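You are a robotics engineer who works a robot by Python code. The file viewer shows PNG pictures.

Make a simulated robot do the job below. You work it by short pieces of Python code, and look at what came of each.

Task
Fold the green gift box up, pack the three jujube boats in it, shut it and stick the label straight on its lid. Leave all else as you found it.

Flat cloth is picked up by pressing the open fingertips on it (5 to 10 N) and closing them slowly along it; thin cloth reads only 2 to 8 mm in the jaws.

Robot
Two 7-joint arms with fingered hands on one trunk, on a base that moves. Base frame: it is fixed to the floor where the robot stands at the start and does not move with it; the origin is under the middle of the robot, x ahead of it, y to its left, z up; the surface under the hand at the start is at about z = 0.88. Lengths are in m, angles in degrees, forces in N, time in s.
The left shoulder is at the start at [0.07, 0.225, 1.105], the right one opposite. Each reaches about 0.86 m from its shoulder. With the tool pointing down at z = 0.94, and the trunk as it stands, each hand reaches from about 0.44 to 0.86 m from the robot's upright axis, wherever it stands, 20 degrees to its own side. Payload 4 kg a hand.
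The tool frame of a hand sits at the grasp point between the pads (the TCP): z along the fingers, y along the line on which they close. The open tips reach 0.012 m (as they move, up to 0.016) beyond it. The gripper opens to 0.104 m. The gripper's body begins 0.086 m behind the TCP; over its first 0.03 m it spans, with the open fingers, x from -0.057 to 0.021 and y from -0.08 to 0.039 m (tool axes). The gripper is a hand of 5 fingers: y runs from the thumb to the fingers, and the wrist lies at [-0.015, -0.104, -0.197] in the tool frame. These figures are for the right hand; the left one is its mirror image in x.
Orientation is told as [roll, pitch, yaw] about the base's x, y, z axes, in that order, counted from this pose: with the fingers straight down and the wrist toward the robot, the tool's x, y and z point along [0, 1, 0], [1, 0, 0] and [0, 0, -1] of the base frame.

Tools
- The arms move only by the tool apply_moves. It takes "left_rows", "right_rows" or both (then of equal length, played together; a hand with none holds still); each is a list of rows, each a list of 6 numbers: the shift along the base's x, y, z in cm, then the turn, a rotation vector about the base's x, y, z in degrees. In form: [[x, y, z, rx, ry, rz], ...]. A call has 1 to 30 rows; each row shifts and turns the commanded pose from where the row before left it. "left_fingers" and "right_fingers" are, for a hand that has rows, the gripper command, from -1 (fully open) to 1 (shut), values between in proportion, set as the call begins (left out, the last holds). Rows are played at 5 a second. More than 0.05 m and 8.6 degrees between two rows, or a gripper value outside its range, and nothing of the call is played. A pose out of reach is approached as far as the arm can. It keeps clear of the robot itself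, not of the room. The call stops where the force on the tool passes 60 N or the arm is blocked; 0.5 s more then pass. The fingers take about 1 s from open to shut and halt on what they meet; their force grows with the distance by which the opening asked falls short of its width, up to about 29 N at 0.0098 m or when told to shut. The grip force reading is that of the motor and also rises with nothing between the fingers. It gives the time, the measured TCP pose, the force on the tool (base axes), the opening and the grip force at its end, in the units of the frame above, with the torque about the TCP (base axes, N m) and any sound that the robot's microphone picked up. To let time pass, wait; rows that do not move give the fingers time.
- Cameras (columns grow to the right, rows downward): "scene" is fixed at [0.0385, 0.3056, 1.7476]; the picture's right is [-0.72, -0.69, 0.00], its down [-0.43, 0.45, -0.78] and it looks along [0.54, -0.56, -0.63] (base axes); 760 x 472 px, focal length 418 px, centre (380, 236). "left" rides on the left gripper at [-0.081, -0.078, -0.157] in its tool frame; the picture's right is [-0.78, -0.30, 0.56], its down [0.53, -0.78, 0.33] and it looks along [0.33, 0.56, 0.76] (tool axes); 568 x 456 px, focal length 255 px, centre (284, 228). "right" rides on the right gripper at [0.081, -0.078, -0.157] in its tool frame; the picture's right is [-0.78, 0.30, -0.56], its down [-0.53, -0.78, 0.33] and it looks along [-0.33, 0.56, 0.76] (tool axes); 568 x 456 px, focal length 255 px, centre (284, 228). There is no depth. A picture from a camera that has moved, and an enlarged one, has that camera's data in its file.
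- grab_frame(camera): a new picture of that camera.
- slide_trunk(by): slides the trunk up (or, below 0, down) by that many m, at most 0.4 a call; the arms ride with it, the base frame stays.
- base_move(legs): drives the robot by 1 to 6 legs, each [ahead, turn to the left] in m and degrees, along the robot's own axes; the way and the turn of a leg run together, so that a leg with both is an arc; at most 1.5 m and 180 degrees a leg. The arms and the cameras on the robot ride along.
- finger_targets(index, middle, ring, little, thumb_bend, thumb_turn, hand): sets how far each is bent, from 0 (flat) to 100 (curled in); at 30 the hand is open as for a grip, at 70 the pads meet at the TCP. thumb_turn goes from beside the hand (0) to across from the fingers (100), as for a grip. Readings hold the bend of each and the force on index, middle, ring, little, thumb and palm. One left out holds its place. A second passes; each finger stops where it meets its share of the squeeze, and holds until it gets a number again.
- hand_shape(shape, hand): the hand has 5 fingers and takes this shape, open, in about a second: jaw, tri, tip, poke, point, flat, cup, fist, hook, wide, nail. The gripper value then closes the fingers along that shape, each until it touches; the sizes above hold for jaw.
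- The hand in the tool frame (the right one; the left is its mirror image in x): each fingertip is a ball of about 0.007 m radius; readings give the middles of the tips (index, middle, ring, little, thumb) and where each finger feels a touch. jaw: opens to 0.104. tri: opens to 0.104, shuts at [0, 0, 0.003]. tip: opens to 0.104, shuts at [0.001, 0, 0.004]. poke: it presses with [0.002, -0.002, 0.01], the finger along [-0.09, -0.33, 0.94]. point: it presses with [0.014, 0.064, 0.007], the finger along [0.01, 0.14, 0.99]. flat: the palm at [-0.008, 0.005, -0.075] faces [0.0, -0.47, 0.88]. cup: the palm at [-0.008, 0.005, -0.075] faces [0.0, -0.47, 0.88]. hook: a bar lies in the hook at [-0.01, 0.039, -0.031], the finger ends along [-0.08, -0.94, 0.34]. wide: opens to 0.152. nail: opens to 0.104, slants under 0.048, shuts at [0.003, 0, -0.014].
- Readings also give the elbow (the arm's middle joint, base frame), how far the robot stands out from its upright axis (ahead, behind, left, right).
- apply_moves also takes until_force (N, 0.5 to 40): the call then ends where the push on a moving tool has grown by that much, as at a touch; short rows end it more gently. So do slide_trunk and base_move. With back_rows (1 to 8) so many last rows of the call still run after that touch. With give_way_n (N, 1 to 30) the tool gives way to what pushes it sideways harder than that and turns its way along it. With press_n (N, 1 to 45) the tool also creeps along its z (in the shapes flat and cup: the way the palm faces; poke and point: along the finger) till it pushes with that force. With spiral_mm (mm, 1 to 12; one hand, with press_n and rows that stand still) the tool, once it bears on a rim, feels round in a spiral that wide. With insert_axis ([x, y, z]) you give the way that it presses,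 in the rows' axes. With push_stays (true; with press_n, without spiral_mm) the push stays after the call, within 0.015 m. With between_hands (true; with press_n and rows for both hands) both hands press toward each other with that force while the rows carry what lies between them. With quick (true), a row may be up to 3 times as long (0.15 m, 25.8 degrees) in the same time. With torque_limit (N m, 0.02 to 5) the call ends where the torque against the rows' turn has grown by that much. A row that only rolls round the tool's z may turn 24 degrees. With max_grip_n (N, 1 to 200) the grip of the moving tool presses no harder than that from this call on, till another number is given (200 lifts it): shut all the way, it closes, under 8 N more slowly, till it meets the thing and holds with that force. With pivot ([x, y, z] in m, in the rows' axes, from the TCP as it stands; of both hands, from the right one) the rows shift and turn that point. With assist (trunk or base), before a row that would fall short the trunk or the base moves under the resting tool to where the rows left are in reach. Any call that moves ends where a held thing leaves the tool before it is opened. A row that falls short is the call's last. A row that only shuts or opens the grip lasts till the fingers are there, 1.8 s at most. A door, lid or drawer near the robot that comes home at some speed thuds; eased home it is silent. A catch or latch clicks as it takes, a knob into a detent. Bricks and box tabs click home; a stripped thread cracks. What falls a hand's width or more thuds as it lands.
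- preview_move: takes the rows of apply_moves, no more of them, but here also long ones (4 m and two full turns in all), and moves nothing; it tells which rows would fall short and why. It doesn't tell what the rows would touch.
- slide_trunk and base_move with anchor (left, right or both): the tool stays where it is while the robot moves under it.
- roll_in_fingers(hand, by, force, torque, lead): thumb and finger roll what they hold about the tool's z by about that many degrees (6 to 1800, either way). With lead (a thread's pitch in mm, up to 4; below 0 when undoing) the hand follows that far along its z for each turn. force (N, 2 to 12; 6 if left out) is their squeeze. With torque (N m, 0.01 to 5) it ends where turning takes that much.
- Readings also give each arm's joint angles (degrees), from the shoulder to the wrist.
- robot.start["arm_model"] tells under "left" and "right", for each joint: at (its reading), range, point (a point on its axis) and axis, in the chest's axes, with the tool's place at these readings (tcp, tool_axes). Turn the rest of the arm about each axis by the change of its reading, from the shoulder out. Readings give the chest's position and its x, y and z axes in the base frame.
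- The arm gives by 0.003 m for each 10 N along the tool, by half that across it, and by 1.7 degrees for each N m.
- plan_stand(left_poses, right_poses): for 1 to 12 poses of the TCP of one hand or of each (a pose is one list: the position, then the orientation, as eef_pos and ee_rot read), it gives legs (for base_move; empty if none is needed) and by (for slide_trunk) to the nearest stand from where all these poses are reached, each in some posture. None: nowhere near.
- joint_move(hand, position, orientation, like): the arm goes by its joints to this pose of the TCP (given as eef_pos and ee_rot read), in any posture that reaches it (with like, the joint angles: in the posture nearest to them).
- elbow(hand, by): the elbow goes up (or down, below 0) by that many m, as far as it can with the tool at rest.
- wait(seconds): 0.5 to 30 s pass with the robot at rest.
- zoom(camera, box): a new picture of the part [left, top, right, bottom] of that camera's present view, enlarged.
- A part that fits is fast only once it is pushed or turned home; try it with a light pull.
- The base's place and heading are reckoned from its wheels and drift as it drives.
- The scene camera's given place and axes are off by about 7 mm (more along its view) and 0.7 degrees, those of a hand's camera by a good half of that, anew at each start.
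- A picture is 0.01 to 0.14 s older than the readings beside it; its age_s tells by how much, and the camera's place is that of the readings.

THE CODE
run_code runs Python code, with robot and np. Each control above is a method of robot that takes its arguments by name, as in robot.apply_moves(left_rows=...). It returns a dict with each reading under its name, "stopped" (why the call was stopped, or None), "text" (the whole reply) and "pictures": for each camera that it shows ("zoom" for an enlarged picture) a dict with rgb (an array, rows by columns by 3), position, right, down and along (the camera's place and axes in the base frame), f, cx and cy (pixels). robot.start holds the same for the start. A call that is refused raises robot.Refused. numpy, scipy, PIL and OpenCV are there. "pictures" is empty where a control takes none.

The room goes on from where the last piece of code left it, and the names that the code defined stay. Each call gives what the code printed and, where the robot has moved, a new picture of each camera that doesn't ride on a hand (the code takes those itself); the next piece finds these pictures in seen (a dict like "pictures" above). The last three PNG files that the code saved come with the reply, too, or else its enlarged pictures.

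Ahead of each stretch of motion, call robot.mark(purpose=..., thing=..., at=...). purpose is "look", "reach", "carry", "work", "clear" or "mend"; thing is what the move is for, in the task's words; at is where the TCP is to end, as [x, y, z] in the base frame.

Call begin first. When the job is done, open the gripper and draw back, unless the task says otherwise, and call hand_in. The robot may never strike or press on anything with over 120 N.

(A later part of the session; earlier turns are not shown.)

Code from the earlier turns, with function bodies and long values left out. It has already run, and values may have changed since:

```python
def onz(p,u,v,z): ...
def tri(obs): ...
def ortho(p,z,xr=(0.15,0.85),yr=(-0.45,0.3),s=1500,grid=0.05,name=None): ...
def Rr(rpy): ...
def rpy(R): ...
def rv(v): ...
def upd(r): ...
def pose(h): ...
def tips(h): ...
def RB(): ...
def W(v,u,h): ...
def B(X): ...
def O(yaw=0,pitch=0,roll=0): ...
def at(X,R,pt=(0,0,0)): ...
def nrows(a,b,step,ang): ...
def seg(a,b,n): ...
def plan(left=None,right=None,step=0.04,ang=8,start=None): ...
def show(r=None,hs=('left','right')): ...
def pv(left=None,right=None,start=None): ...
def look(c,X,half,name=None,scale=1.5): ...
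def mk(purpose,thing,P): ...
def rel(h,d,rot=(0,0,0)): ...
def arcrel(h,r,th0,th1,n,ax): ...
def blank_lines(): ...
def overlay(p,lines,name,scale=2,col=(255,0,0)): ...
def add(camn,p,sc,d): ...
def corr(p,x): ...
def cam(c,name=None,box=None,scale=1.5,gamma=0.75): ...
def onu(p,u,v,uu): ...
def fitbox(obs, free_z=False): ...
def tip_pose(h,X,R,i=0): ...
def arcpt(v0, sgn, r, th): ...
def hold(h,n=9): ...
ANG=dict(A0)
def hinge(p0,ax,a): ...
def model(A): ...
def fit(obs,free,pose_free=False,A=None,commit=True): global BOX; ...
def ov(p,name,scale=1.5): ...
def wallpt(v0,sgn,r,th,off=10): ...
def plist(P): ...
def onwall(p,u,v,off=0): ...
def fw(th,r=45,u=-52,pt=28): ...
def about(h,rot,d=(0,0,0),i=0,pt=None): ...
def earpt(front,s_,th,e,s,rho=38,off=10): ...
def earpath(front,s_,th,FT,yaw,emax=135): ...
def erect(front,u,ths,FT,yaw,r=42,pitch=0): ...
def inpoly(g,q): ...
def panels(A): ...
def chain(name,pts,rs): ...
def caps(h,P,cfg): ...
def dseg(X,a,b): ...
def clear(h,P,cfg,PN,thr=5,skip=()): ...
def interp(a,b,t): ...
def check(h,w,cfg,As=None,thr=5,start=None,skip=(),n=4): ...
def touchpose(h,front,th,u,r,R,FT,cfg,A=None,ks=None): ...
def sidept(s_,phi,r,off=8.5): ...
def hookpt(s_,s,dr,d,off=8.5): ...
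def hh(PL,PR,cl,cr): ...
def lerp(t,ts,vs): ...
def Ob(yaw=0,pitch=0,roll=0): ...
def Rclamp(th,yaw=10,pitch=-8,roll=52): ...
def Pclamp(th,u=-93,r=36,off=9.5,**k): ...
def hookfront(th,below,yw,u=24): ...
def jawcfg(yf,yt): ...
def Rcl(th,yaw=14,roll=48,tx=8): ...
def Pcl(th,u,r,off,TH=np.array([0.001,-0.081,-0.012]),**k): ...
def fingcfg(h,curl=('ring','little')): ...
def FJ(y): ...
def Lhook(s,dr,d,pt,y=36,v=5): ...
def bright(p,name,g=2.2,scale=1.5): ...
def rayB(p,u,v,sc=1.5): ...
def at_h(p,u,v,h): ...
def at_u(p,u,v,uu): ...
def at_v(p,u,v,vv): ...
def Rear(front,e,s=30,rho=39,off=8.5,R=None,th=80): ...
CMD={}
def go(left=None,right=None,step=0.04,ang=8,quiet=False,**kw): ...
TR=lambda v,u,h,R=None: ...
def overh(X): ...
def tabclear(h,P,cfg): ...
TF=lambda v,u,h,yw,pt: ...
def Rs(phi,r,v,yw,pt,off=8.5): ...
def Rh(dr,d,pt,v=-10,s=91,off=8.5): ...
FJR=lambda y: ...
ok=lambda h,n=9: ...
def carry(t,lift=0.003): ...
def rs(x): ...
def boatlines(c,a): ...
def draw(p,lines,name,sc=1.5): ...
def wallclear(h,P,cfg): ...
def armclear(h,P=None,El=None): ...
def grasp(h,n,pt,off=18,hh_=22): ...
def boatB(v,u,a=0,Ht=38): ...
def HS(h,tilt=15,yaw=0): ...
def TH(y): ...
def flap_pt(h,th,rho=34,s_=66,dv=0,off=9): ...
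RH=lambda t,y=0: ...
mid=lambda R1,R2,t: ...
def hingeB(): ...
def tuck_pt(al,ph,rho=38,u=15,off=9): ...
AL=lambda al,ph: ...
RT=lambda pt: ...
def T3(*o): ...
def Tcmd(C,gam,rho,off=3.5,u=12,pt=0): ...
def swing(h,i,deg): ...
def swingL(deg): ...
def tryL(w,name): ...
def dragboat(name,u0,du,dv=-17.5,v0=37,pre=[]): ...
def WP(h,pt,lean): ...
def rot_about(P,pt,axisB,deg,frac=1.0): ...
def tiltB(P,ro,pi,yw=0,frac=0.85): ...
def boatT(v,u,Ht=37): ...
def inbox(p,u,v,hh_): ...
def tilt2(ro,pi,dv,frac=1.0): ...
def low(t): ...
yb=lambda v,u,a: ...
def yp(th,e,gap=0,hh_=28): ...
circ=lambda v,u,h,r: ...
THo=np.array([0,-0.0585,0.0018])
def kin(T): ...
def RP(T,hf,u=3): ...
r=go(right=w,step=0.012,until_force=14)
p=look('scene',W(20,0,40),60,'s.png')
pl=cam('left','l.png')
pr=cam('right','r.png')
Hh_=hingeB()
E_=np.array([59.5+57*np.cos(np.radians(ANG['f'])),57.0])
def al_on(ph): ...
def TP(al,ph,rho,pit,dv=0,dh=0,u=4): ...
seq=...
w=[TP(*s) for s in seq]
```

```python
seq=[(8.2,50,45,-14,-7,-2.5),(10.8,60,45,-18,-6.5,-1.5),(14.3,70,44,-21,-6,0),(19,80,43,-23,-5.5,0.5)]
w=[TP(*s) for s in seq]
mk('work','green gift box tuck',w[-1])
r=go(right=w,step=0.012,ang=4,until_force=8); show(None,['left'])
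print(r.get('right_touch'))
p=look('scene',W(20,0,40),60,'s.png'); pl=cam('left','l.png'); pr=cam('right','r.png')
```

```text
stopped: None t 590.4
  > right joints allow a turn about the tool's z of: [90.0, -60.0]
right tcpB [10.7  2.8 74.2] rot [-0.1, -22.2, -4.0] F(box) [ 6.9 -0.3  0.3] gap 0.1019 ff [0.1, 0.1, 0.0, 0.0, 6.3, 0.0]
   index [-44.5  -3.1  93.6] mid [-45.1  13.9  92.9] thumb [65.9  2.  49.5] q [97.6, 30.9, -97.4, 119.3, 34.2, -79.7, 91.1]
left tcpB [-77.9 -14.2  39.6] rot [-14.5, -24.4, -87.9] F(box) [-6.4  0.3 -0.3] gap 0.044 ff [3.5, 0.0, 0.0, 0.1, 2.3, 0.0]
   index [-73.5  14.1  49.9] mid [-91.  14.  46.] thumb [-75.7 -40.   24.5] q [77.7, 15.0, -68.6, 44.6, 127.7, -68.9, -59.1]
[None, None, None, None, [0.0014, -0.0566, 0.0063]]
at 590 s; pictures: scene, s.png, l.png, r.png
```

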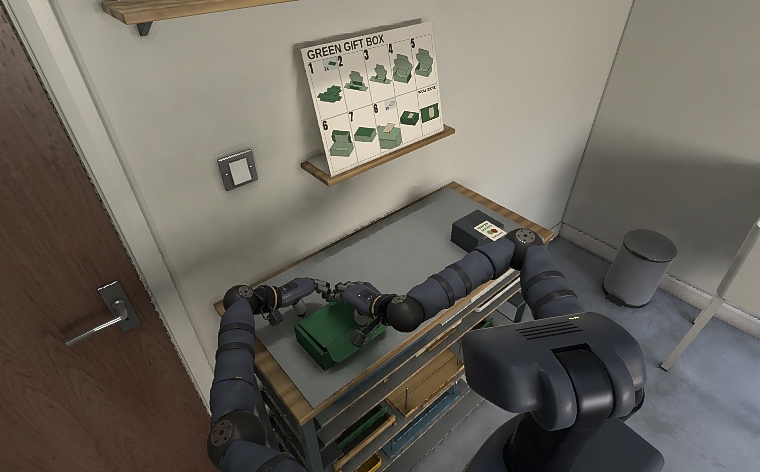

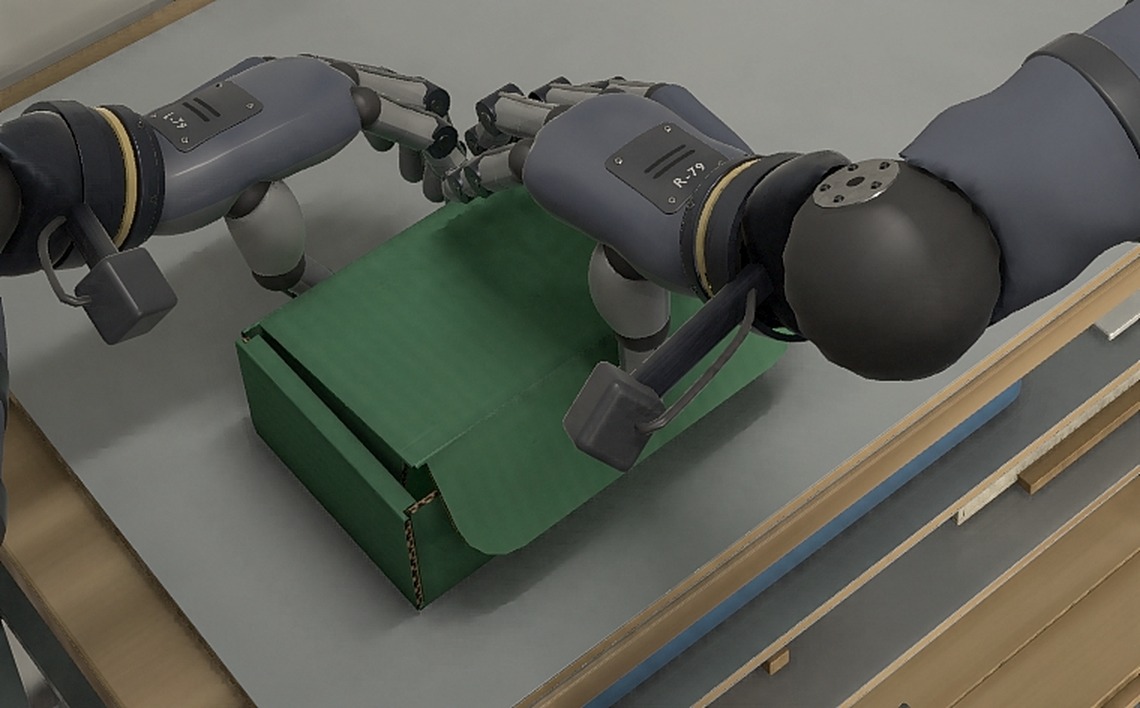

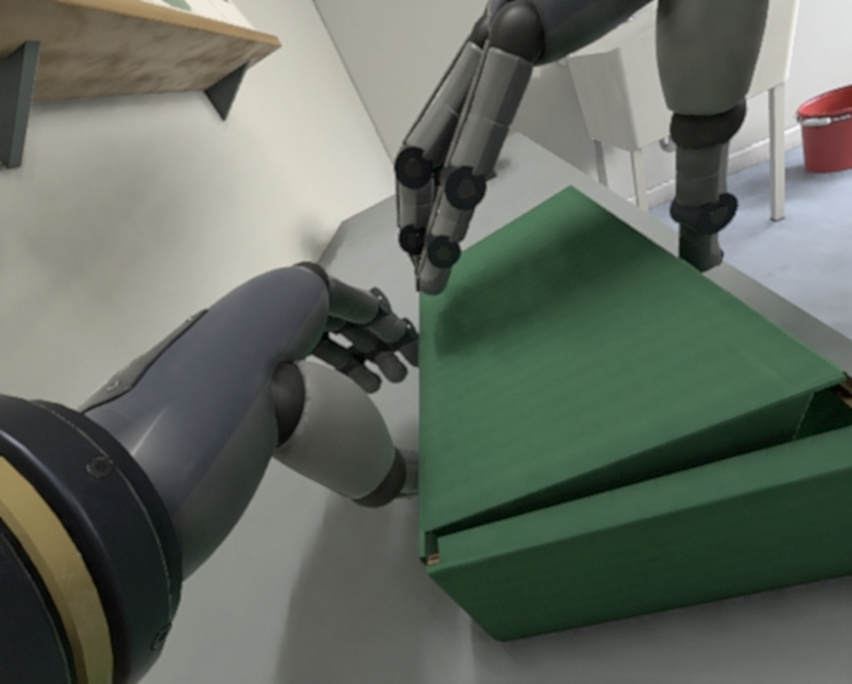

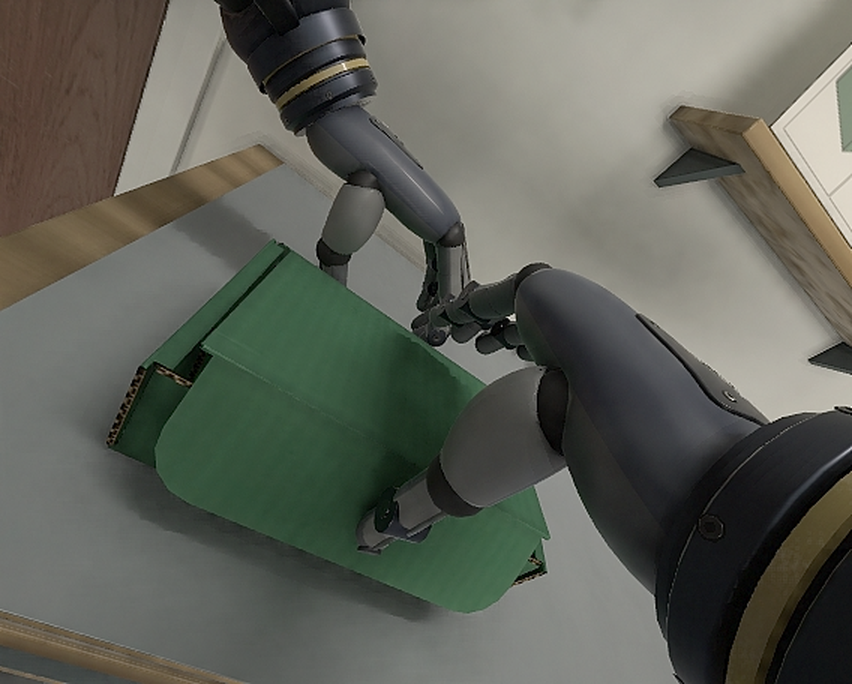

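```python
print(r['text'])
A=fit([(p,1.5,{'FtopR':(411,513),'cFR':(421,608),'BtopR':(241,336),'cBR':(256,432),'lidtipR':(414,467),'tkR':(507,553)}),
       (pr,1.5,{'lidtipR':(202,345),'BtopR':(277,241),'FtopR':(143,368),'cFR':(109,445),'tkR':(172,494),'tkL':(464,612),'lidtipL':(549,537),'FtopL':(545,572)}),
       (pl,1.5,{'lidtipL':(570,186)})],['f','b','l','t'],pose_free=True)
print('alpha',180-ANG['b']-ANG['l'],B(tips('right')[4]),B(tips('left')[0]),B(tips('left')[4]))
ov(p,'s.png');ov(pr,'r.png');ov(pl,'l.png')
```

```text
t: 590.4
left_eef_pos: [0.6467, -0.1163, 0.9301]
left_ee_rot: [-14.5, -24.4, -87.9]
left_ft_force: [6.4, -0.8, -0.3]
left_torque: [0.0, 0.02, 0.07]
left_finger_gap: 0.044
left_gripper_force: 0.0
left_shape: jaw
left_bend: [53.0, 53.0, 53.0, 53.0, 54.0, 100.0]
left_finger forces: [3.5, 0.0, 0.0, 0.1, 2.3, 0.0]
left_fingertips: [[-0.0068, 0.0294, 0.0039], [0.0111, 0.0295, 0.0037], [0.0271, 0.0302, 0.0006], [0.0419, 0.0322, -0.0116], [0.0014, -0.0298, 0.0029]]
left_touch: [[-0.011, 0.0294, 0.0053], -, -, -, [-0.0046, -0.0309, 0.0042]]
left_joint angles: [77.7, 15.0, -68.6, 44.6, 127.7, -68.9, -59.1]
left_elbow: [0.4412, 0.2285, 1.0432]
right_eef_pos: [0.557, -0.1267, 0.9647]
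right_ee_rot: [-0.1, -22.2, -4.0]
right_ft_force: [-6.9, 0.8, 0.3]
right_torque: [0.03, 0.25, 0.03]
right_finger_gap: 0.1019
right_gripper_force: 0.0
right_shape: jaw
right_bend: [30.0, 30.0, 30.0, 32.0, 33.0, 97.0]
right_finger forces: [0.1, 0.1, 0.0, 0.0, 6.3, 0.0]
right_fingertips: [[0.0057, 0.0585, 0.0029], [-0.0114, 0.0587, 0.0038], [-0.0278, 0.0597, 0.0002], [-0.0429, 0.0569, -0.0185], [0.001, -0.0604, 0.0021]]
right_touch: [-, -, -, -, [0.0014, -0.0566, 0.0063]]
right_joint angles: [97.6, 30.9, -97.4, 119.3, 34.2, -79.7, 91.1]
right_elbow: [0.299, -0.425, 1.1414]
right joints allow a turn about the tool's z of: [90.0, -60.0]
trunk travel left (down, up): [-0.6, 0.34]
robot x, y, heading: [0.0088, 0.0057, -10.1]
stands out: [0.726, 0.27, 0.369, 0.442]
chest position: [0.0104, 0.0084, 1.1048]
chest axes: [[0.9846, -0.1748, 0.0002], [0.1748, 0.9846, 0.0001], [-0.0002, 0.0, 1.0]]
{'f': 90.3, 'b': 90.5, 'l': 81.2, 't': 62.3} c [ 0.5764 -0.1238  0.8905] yaw 175.3 res [-0.6  2.4  0.2 -0.2 -0.5  0.7 -0.1 -2.8 -2.3 -0.   1.7 -1.8 -1.9 -1.1
 -0.1  1.6  1.1  2.   0.   1.3  0.7 -0.1 -1.6  0.5 -0.1  0.7 -4.5 -0.2
 -0.4  0.2]
alpha 8.275472218135533 [74.2  4.2 49.5] [-65.2  15.1  49.9] [-67.  -38.9  24.5]
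at 590 s; pictures: s.png, r.png, l.png
```

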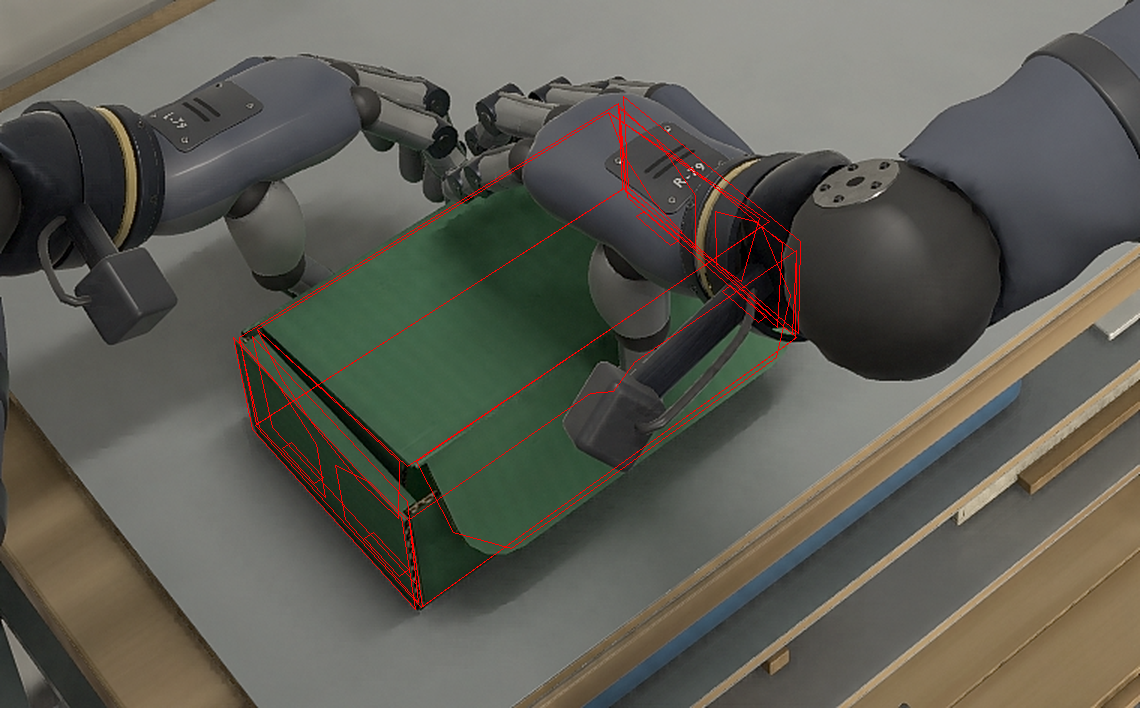

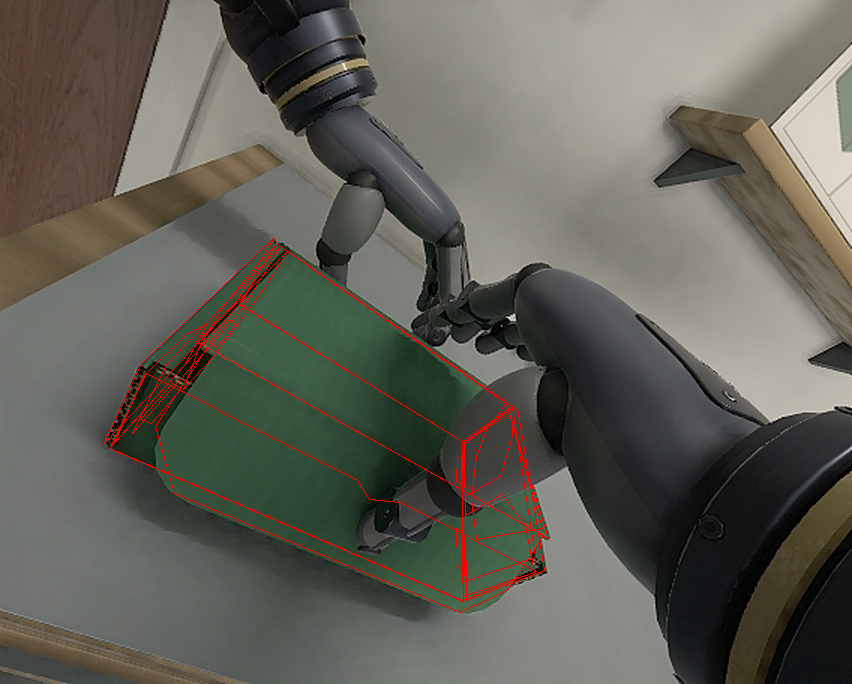

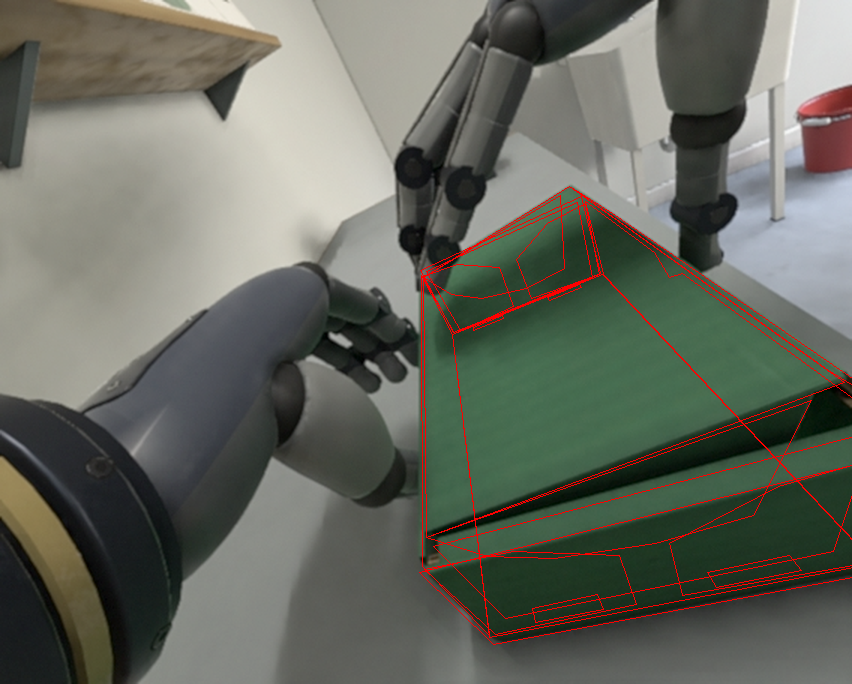

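```python
def rowsB(lst): return [list(RB()@np.array(x[:3])/10.)+list(RB()@np.array(x[3:] if len(x)>3 else [0,0,0],float)) for x in lst]
def mv(left=None,right=None,**kw):
    k={}
    if left: k['left_rows']=rowsB(left); CMD['left']=None
    if right: k['right_rows']=rowsB(right); CMD['right']=None
    r=upd(robot.apply_moves(**k,**kw)); show(r); return r
mk('work','green gift box tuck',rel('right',(-8,0,0)))
r=mv(right=[(-2.7,0,0)]*3,until_force=12)
print(r.get('right_touch'))
p=look('scene',W(20,0,40),60,'s.png'); pl=cam('left','l.png'); pr=cam('right','r.png')
```

```text
stopped: None t 591.5
  > right joints allow a turn about the tool's z of: [100.0, -60.0]
left tcpB [-68.6 -13.3  39.8] rot [-14.3, -24.5, -87.5] F(box) [-7.7  0.5 -0.2] gap 0.0445 ff [5.5, 0.0, 0.1, 0.0, 3.1, 0.1]
   index [-64.6  15.1  50.1] mid [-82.1  14.7  46.3] thumb [-64.4 -39.2  25.4] q [77.7, 15.0, -68.6, 44.4, 127.7, -68.8, -59.1]
right tcpB [13.2  5.4 76.6] rot [0.1, -21.9, -4.4] F(box) [11.7 -0.8  2.1] gap 0.1019 ff [0.0, 0.1, 0.0, 0.0, 11.0, 0.0]
   index [-42.1  -0.7  95.8] mid [-42.7  16.4  95. ] thumb [72.8  4.4 53.3] q [97.5, 30.5, -97.1, 117.7, 34.7, -79.0, 90.4]
[None, None, None, None, [0.0007, -0.0603, 0.0036]]
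at 592 s; pictures: scene, s.png, l.png, r.png
```

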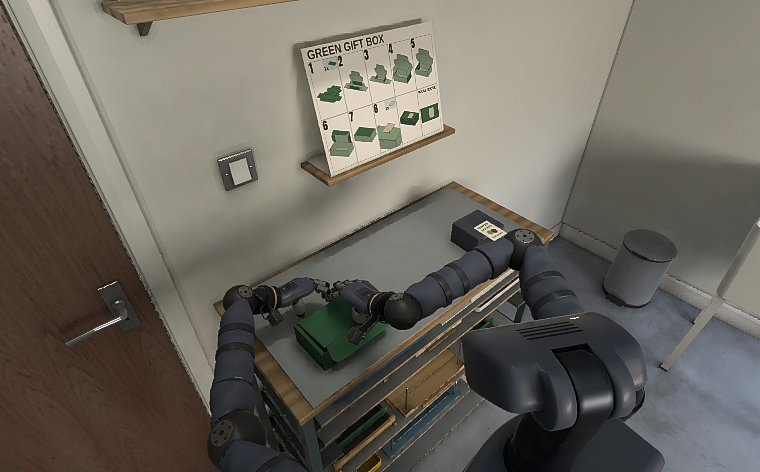

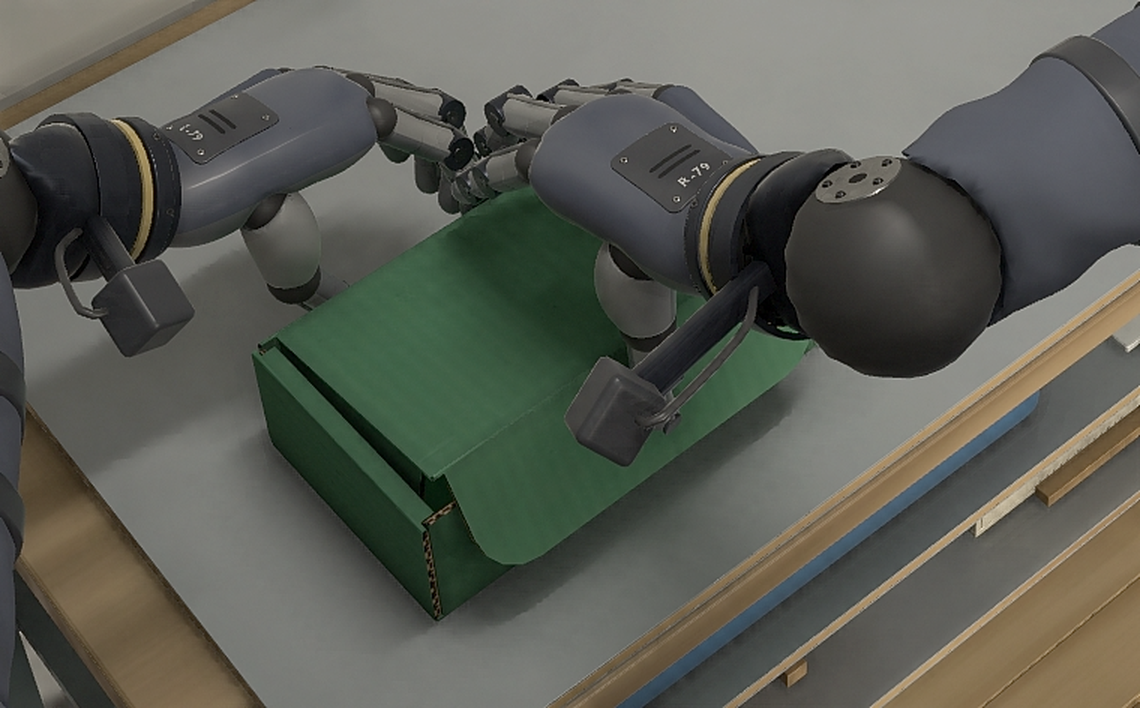

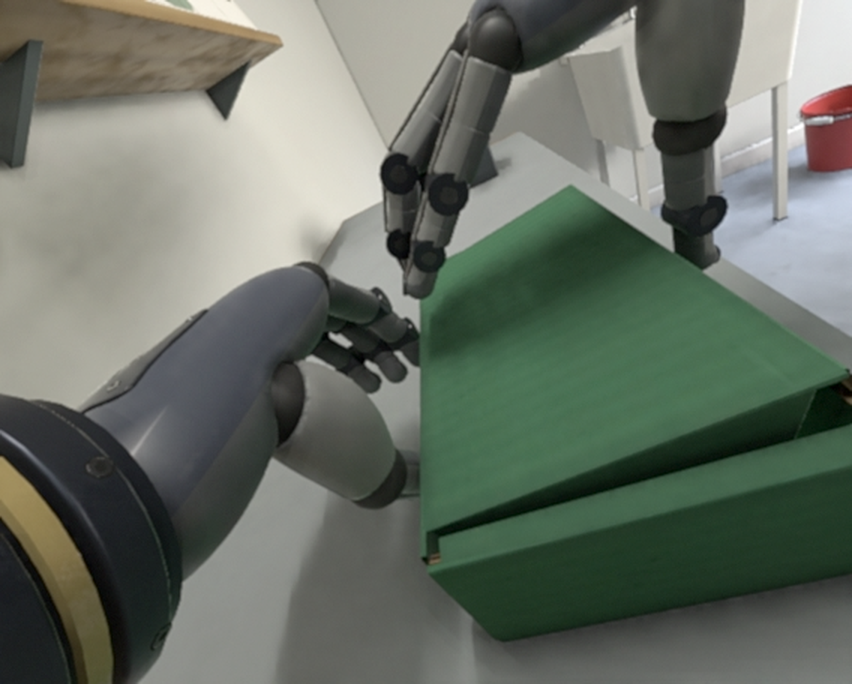

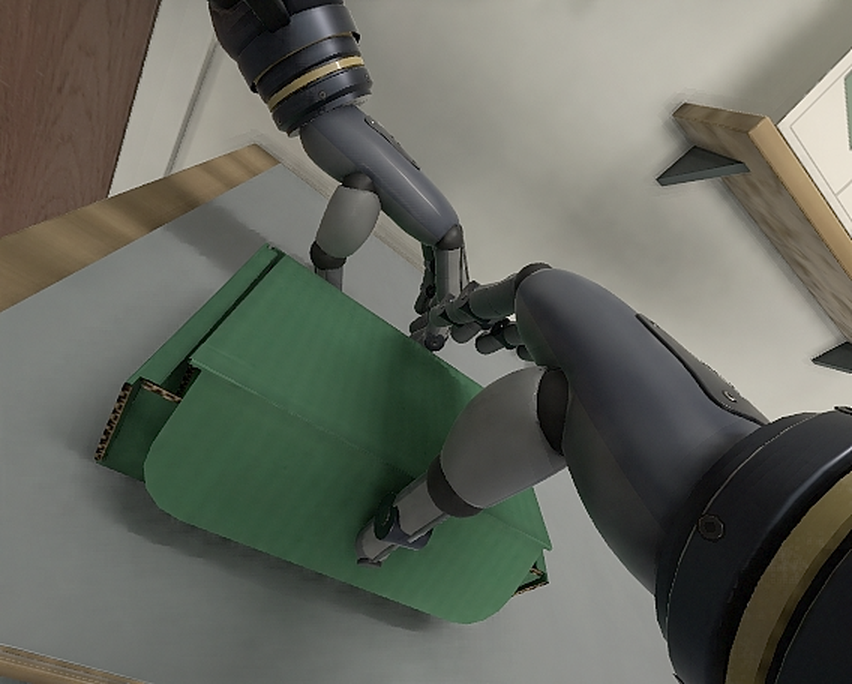

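```python
CMD['right']=(W(6.1,6,76.4),O(180.7,-23.3))
def TB(v,h,pit,u=4): return at(W(v,u,h),O(180,pit),THo)
dn=[(76,48.5,-25),(83,40,-28),(88,34.3,-31),(90,29.5,-33),(89,24,-35),(87,18.5,-35)]
w=[TB(*x) for x in dn]
check('right',w,jawcfg(59,60),[AL(7.5,58)]*6)
def tipc(al,ph): return B(tuck_pt(al,ph,52,0,1.5))[[0,2]]
Hh_=hingeB(); E_=np.array([59.5+57*np.cos(np.radians(ANG['f'])),57.0])
for ph in (58,62,70,80,85,90): print(ph,al_on(ph),tipc(al_on(ph)[0],ph))
for al,ph in ((28,92),(33,95),(35,100)): print(al,ph,tipc(al,ph))
print(robot.preview_move(**plan(None,w+[TB(75,35,-35),TB(60,65,-35)],0.04,8))['text'][:300])
print(robot.start['arm_model']['right'])
```

```text
0 {'thumb-front': 2.2, 'thumb-tuck': -5.4}
1 {'thumb-tuck': -3.8}
2 {'thumb-tuck': -3.7}
3 {'thumb-tuck': -2.6}
4 {'thumb-tuck': -0.1}
5 {'thumb-tuck': 0.9}
58 (7.4, np.float64(17.8)) [84.8 32.5]
62 (8.4, np.float64(19.5)) [82.4 32.7]
70 (11.0, np.float64(24.3)) [77.6 34.8]
80 (16.0, np.float64(33.8)) [71.4 41.9]
85 (19.6, np.float64(40.7)) [68.1 47.9]
90 (24.2, np.float64(49.5)) [64.5 56. ]
28 92 [62.7 63.3]
33 95 [59.4 72.5]
35 100 [54.9 74.4]
every row is in reach
right fingertips at the last pose, as now bent (base frame): [[0.619, -0.127, 1.023], [0.618, -0.144, 1.022], [0.615, -0.161, 1.026], [0.6, -0.174, 1.04], [0.518, -0.123, 0.953]]
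{'at': [56.06, 76.47, -30.07, 131.46, 73.53, -90.78, 47.07], 'range': [[-66.0, 170.0], [-23.0, 147.0], [-147.0, 147.0], [2.0, 144.0], [-164.0, 164.0], [-115.0, 115.0], [-172.0, 172.0]], 'point': [[0.0698, -0.1549, 0.0001], [0.0698, -0.2249, 0.0001], [0.089, -0.3211, -0.0128], [0.1516, -0.5434, -0.034], [0.2195, -0.4838, 0.0117], [0.3326, -0.3296, 0.1004], [0.3657, -0.3296, 0.0564]], 'axis': [[0.0, -1.0, 0.0001], [-0.5581, -0.0001, -0.8297], [0.1942, -0.9723, -0.1305], [-0.4185, -0.2024, 0.8854], [0.5364, 0.7316, 0.4208], [0.5842, -0.6817, 0.4405], [0.6017, -0.0004, -0.7987]], 'slides': [False, False, False, False, False, False, False], 'tcp': [0.437, -0.3147, -0.0969], 'tool_axes': [[0.0009, 1.0, 0.0002], [1.0, -0.0009, -0.0001], [-0.0001, 0.0002, -1.0]]}
at 592 s; pictures: scene
```

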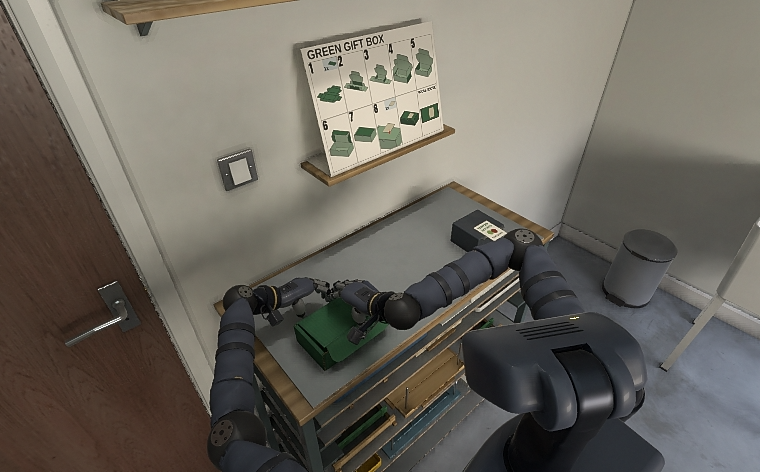

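```python
mk('work','green gift box tuck',w[-1])
r=go(right=w,step=0.008,ang=4); show(None,['left'])
print(r.get('right_touch'),r['right_fingertips'][4])
p=look('scene',W(20,0,40),60,'s.png'); pl=cam('left','l.png'); pr=cam('right','r.png')
```

```text
stopped: None t 593.8
  > right joints allow a turn about the tool's z of: [70.0, -90.0]
right tcpB [41.5  4.4 53.6] rot [0.3, -34.4, -5.1] F(box) [1.5 0.3 0.2] gap 0.0966 ff [0.1, 0.1, 0.1, 0.1, 2.0, 0.1]
   index [-8.4 -1.  84.3] mid [-9.  16.1 83.6] thumb [91.4  3.1 18.6] q [93.2, 30.5, -104.8, 127.7, 12.5, -88.3, 102.5]
left tcpB [-68.1 -11.7  40. ] rot [-14.3, -24.4, -87.9] F(box) [-3.1 -0.4  0.5] gap 0.0435 ff [0.0, 0.1, 0.0, 0.0, 3.3, 0.0]
   index [-63.8  16.6  50.3] mid [-81.3  16.4  46.5] thumb [-62.6 -37.8  25.4] q [77.9, 15.0, -68.6, 44.7, 127.8, -69.2, -59.0]
[None, None, None, None, [0.0013, -0.0544, -0.0001]] [0.001, -0.061, 0.0007]
at 598 s; pictures: scene, s.png, l.png, r.png
```

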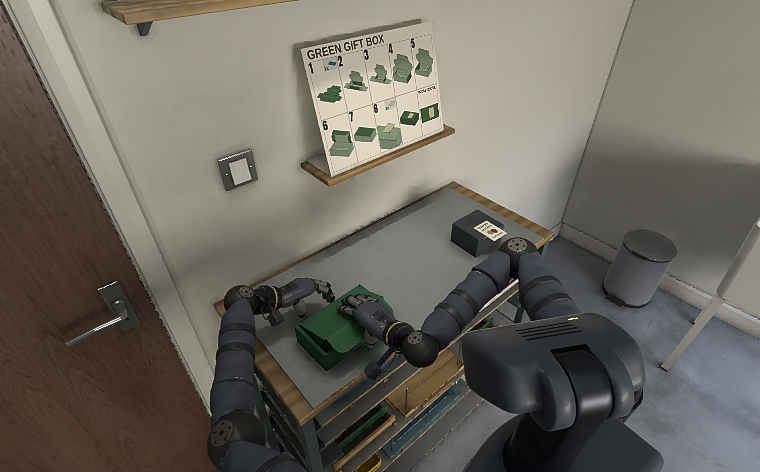

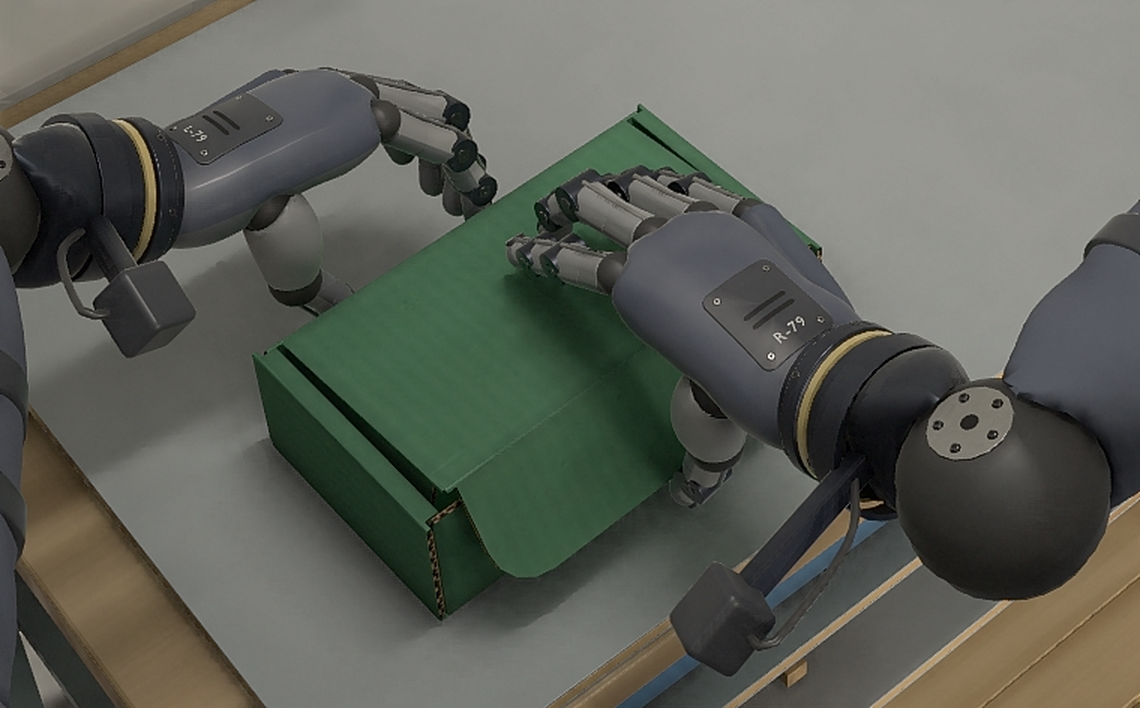

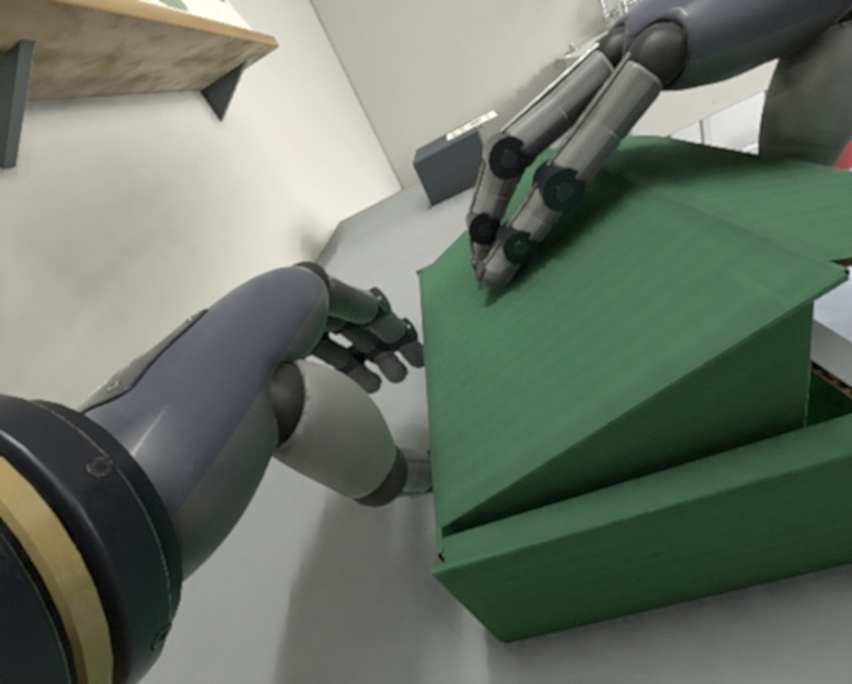

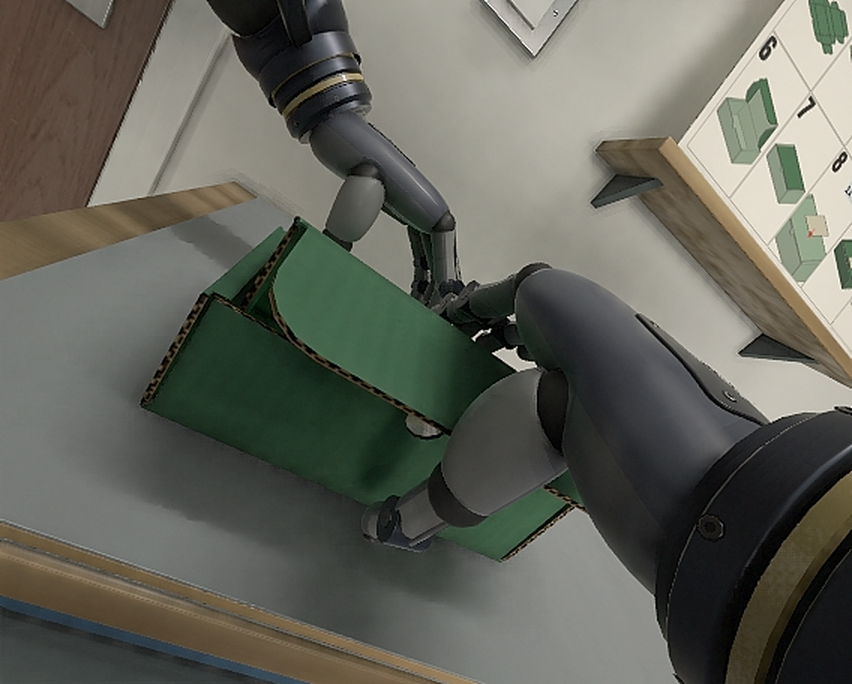

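```python
p=look('scene',W(20,0,40),60,'s.png'); pl=cam('left','l.png'); pr=cam('right','r.png')
r=robot.grab_frame(camera='scene'); print([ (k,v) for k,v in r.items() if k not in('pictures','text')][:30])
```

```text
[('stopped', None), ('taken', '')]
at 603 s; pictures: s.png, l.png, r.png
```

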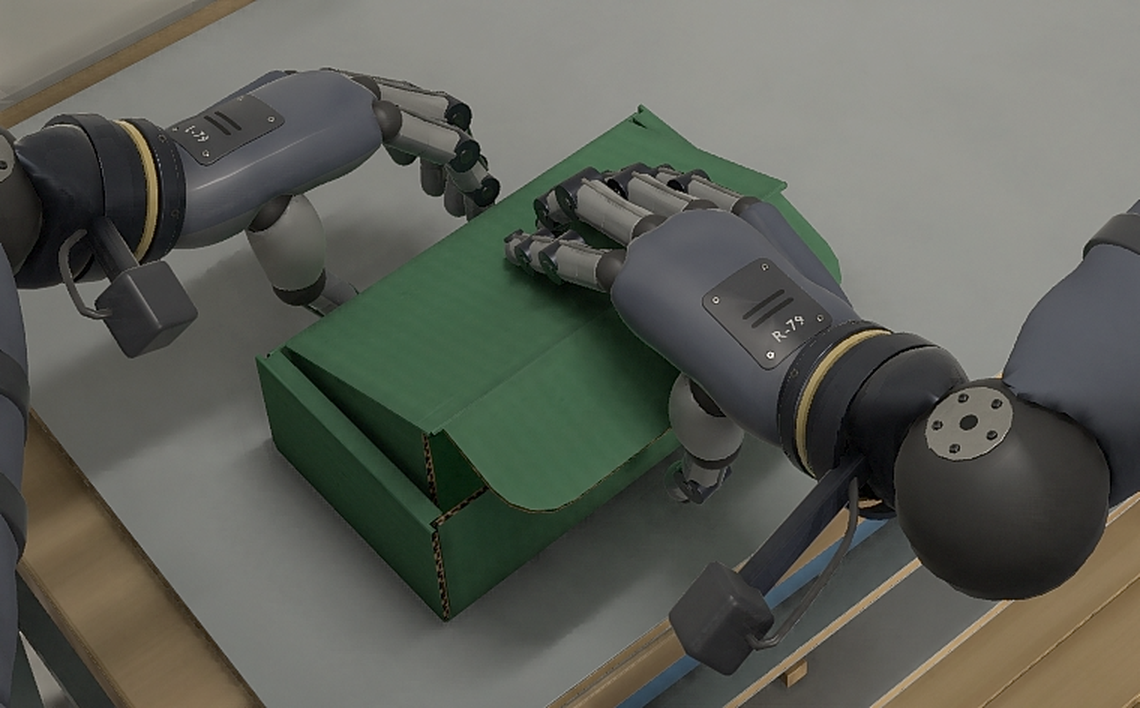

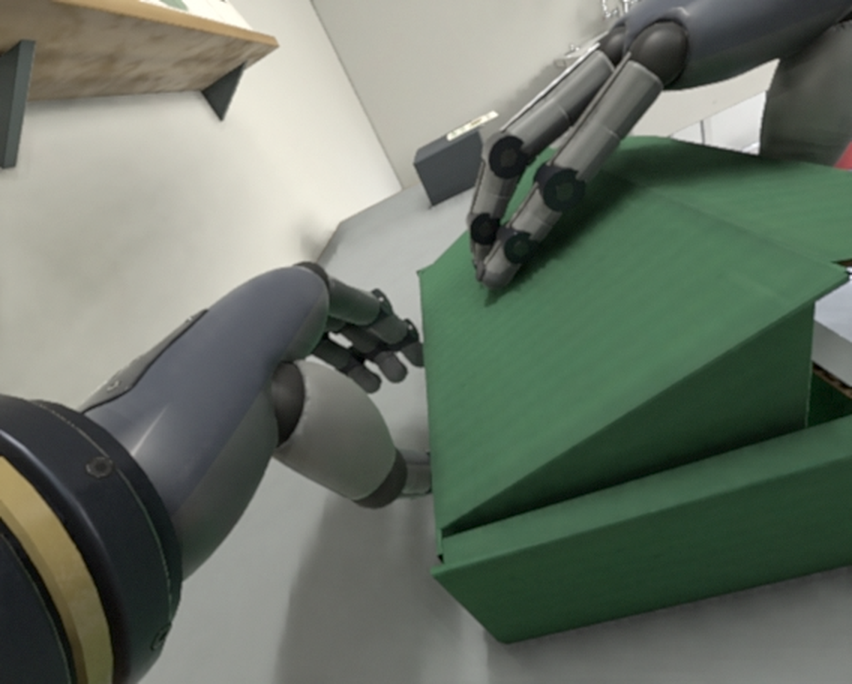

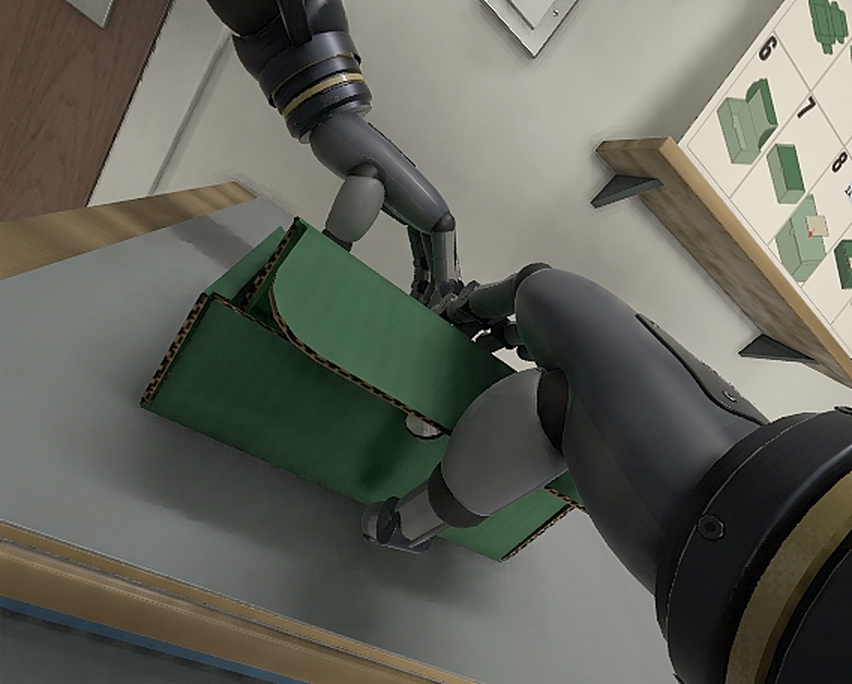

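```python
ANG.update(AL(18,30))
A=fit([(p,1.5,{'FtopR':(436,527),'cFR':(448,619),'BtopR':(262,357),'cBR':(274,445),'lidtipR':(429,433),'tkR':(552,511),'lidtipL':(787,185),'BtopL':(640,106)}),
       (pr,1.5,{'lidtipR':(297,219),'FtopR':(205,294),'cFR':(143,405),'tkR':(290,340),'cFL':(503,560)}),
       (pl,1.5,{'lidtipR':(848,272),'BtopL':(419,271)})],['f','b','l','t'],pose_free=True)
print('alpha',180-ANG['b']-ANG['l'],B(tips('right')[4]),B(tips('right')[0]),B(tips('left')[0]),B(tips('left')[4]))
ov(p,'s.png');ov(pr,'r.png');ov(pl,'l.png')
print(tipc(180-ANG['b']-ANG['l'],ANG['t']))
print(clear('right',pose('right'),jawcfg(59,60),panels(ANG),15,()))
```

```text
{'f': 91.2, 'b': 95.6, 'l': 63.0, 't': 41.9} c [ 0.5775 -0.1258  0.8905] yaw 176.7 res [-0.4 -0.2  0.1 -1.1  2.2  0.5  1.  -2.8 -1.   0.3  2.4 -1.9 -1.1 -0.7
 -0.4  4.6 -3.6 -1.  -0.   2.2 -1.   0.3  0.   3.  -4.6  0.6 -1.   2.4
  2.6  3. ]
alpha 21.370483480825257 [92.6 -1.3 18.6] [-7.3 -2.8 84.3] [-62.2  16.2  50.3] [-62.3 -38.2  25.4]
[98.2 80.7]
{'index-lid': 0.3, 'mid-lid': 0.1, 'ring-lid': 2.2, 'little-lid': 9.0, 'thumb-tuck': -2.9, 'thumb-table': 13.6}
at 603 s; pictures: s.png, r.png, l.png
```

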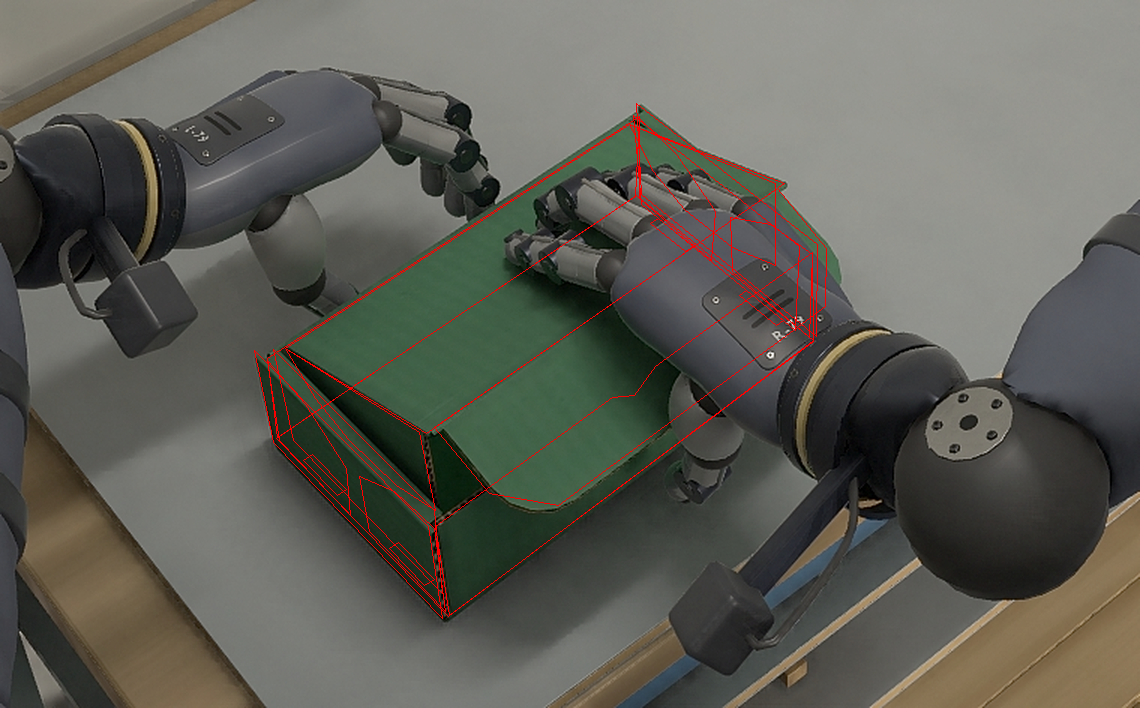

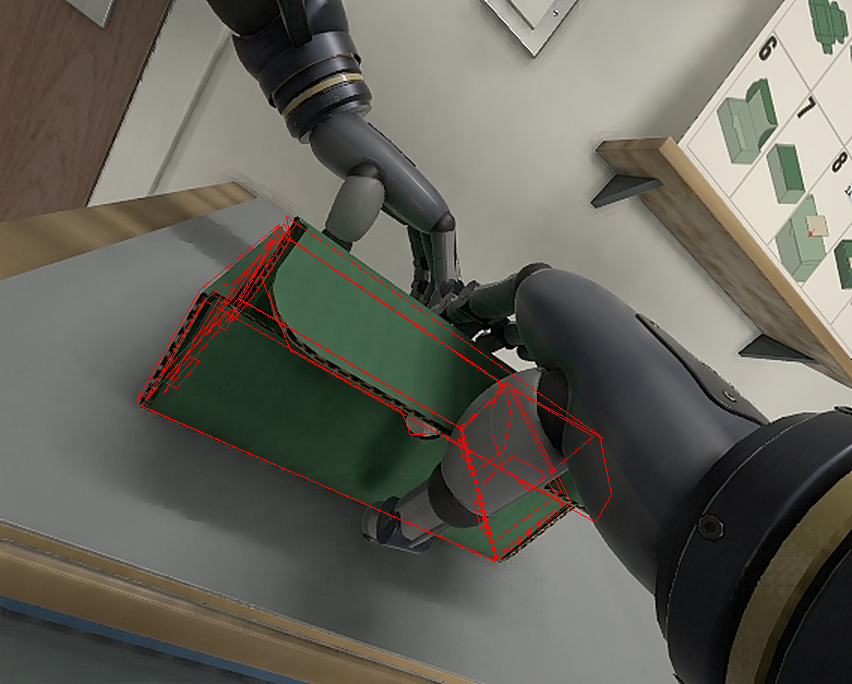

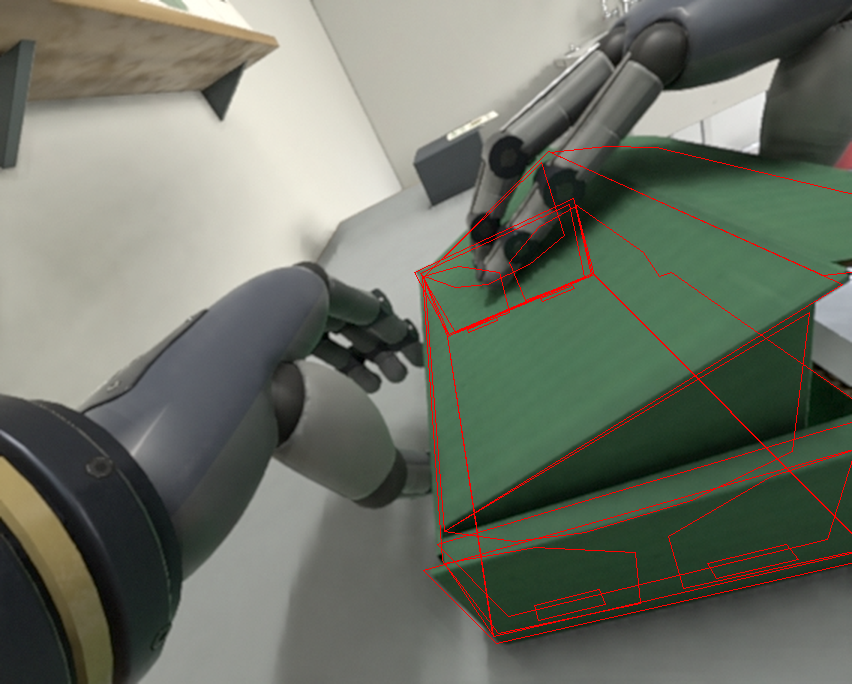

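```python
r=upd(robot.wait(seconds=0.5)); print(r['text'])
```

```text
t: 605.8
left_eef_pos: [0.6446, -0.1166, 0.9295]
left_ee_rot: [-14.5, -24.4, -88.0]
left_ft_force: [1.0, -0.2, 0.3]
left_mean force: [0.97, -0.06, -0.06]
left_torque: [-0.01, 0.0, -0.02]
left_finger_gap: 0.045
left_gripper_force: 0.1
left_shape: jaw
left_bend: [53.0, 53.0, 53.0, 53.0, 52.0, 100.0]
left_finger forces: [0.2, 0.0, 0.1, 0.0, 0.8, 0.0]
left_fingertips: [[-0.0068, 0.0294, 0.0039], [0.0111, 0.0295, 0.0037], [0.0271, 0.0302, 0.0006], [0.0419, 0.0322, -0.0116], [0.0, -0.0303, 0.0027]]
left_touch: [-, -, -, -, [-0.0069, -0.0312, 0.0041]]
left_joint angles: [77.8, 15.1, -68.6, 44.9, 127.8, -69.0, -58.9]
left_elbow: [0.4412, 0.2315, 1.0412]
right_eef_pos: [0.5351, -0.1248, 0.9445]
right_ee_rot: [0.4, -34.9, -5.1]
right_ft_force: [-0.2, 0.6, 1.0]
right_mean force: [-0.3, 0.4, 1.2]
right_torque: [-0.02, -0.06, 0.02]
right_finger_gap: 0.0907
right_gripper_force: 0.1
right_shape: jaw
right_bend: [30.0, 30.0, 30.0, 32.0, 38.0, 97.0]
right_finger forces: [0.1, 1.0, 0.0, 0.0, 1.0, 0.0]
right_fingertips: [[0.0057, 0.0585, 0.0029], [-0.0114, 0.0587, 0.0038], [-0.0278, 0.0597, 0.0002], [-0.0429, 0.0569, -0.0185], [0.0003, -0.0546, 0.0013]]
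right_touch: [-, [-0.0116, 0.0534, 0.0074], -, -, [0.0066, -0.0308, -0.0589]]
right_joint angles: [93.1, 30.5, -105.0, 127.7, 12.1, -88.3, 102.6]
right_elbow: [0.3031, -0.4254, 1.1118]
trunk travel left (down, up): [-0.6, 0.34]
robot x, y, heading: [0.0088, 0.0057, -10.1]
stands out: [0.725, 0.27, 0.37, 0.445]
chest position: [0.0107, 0.0077, 1.1037]
chest axes: [[0.9846, -0.1748, -0.0002], [0.1748, 0.9846, 0.0], [0.0002, -0.0001, 1.0]]
at 606 s; pictures: scene
```

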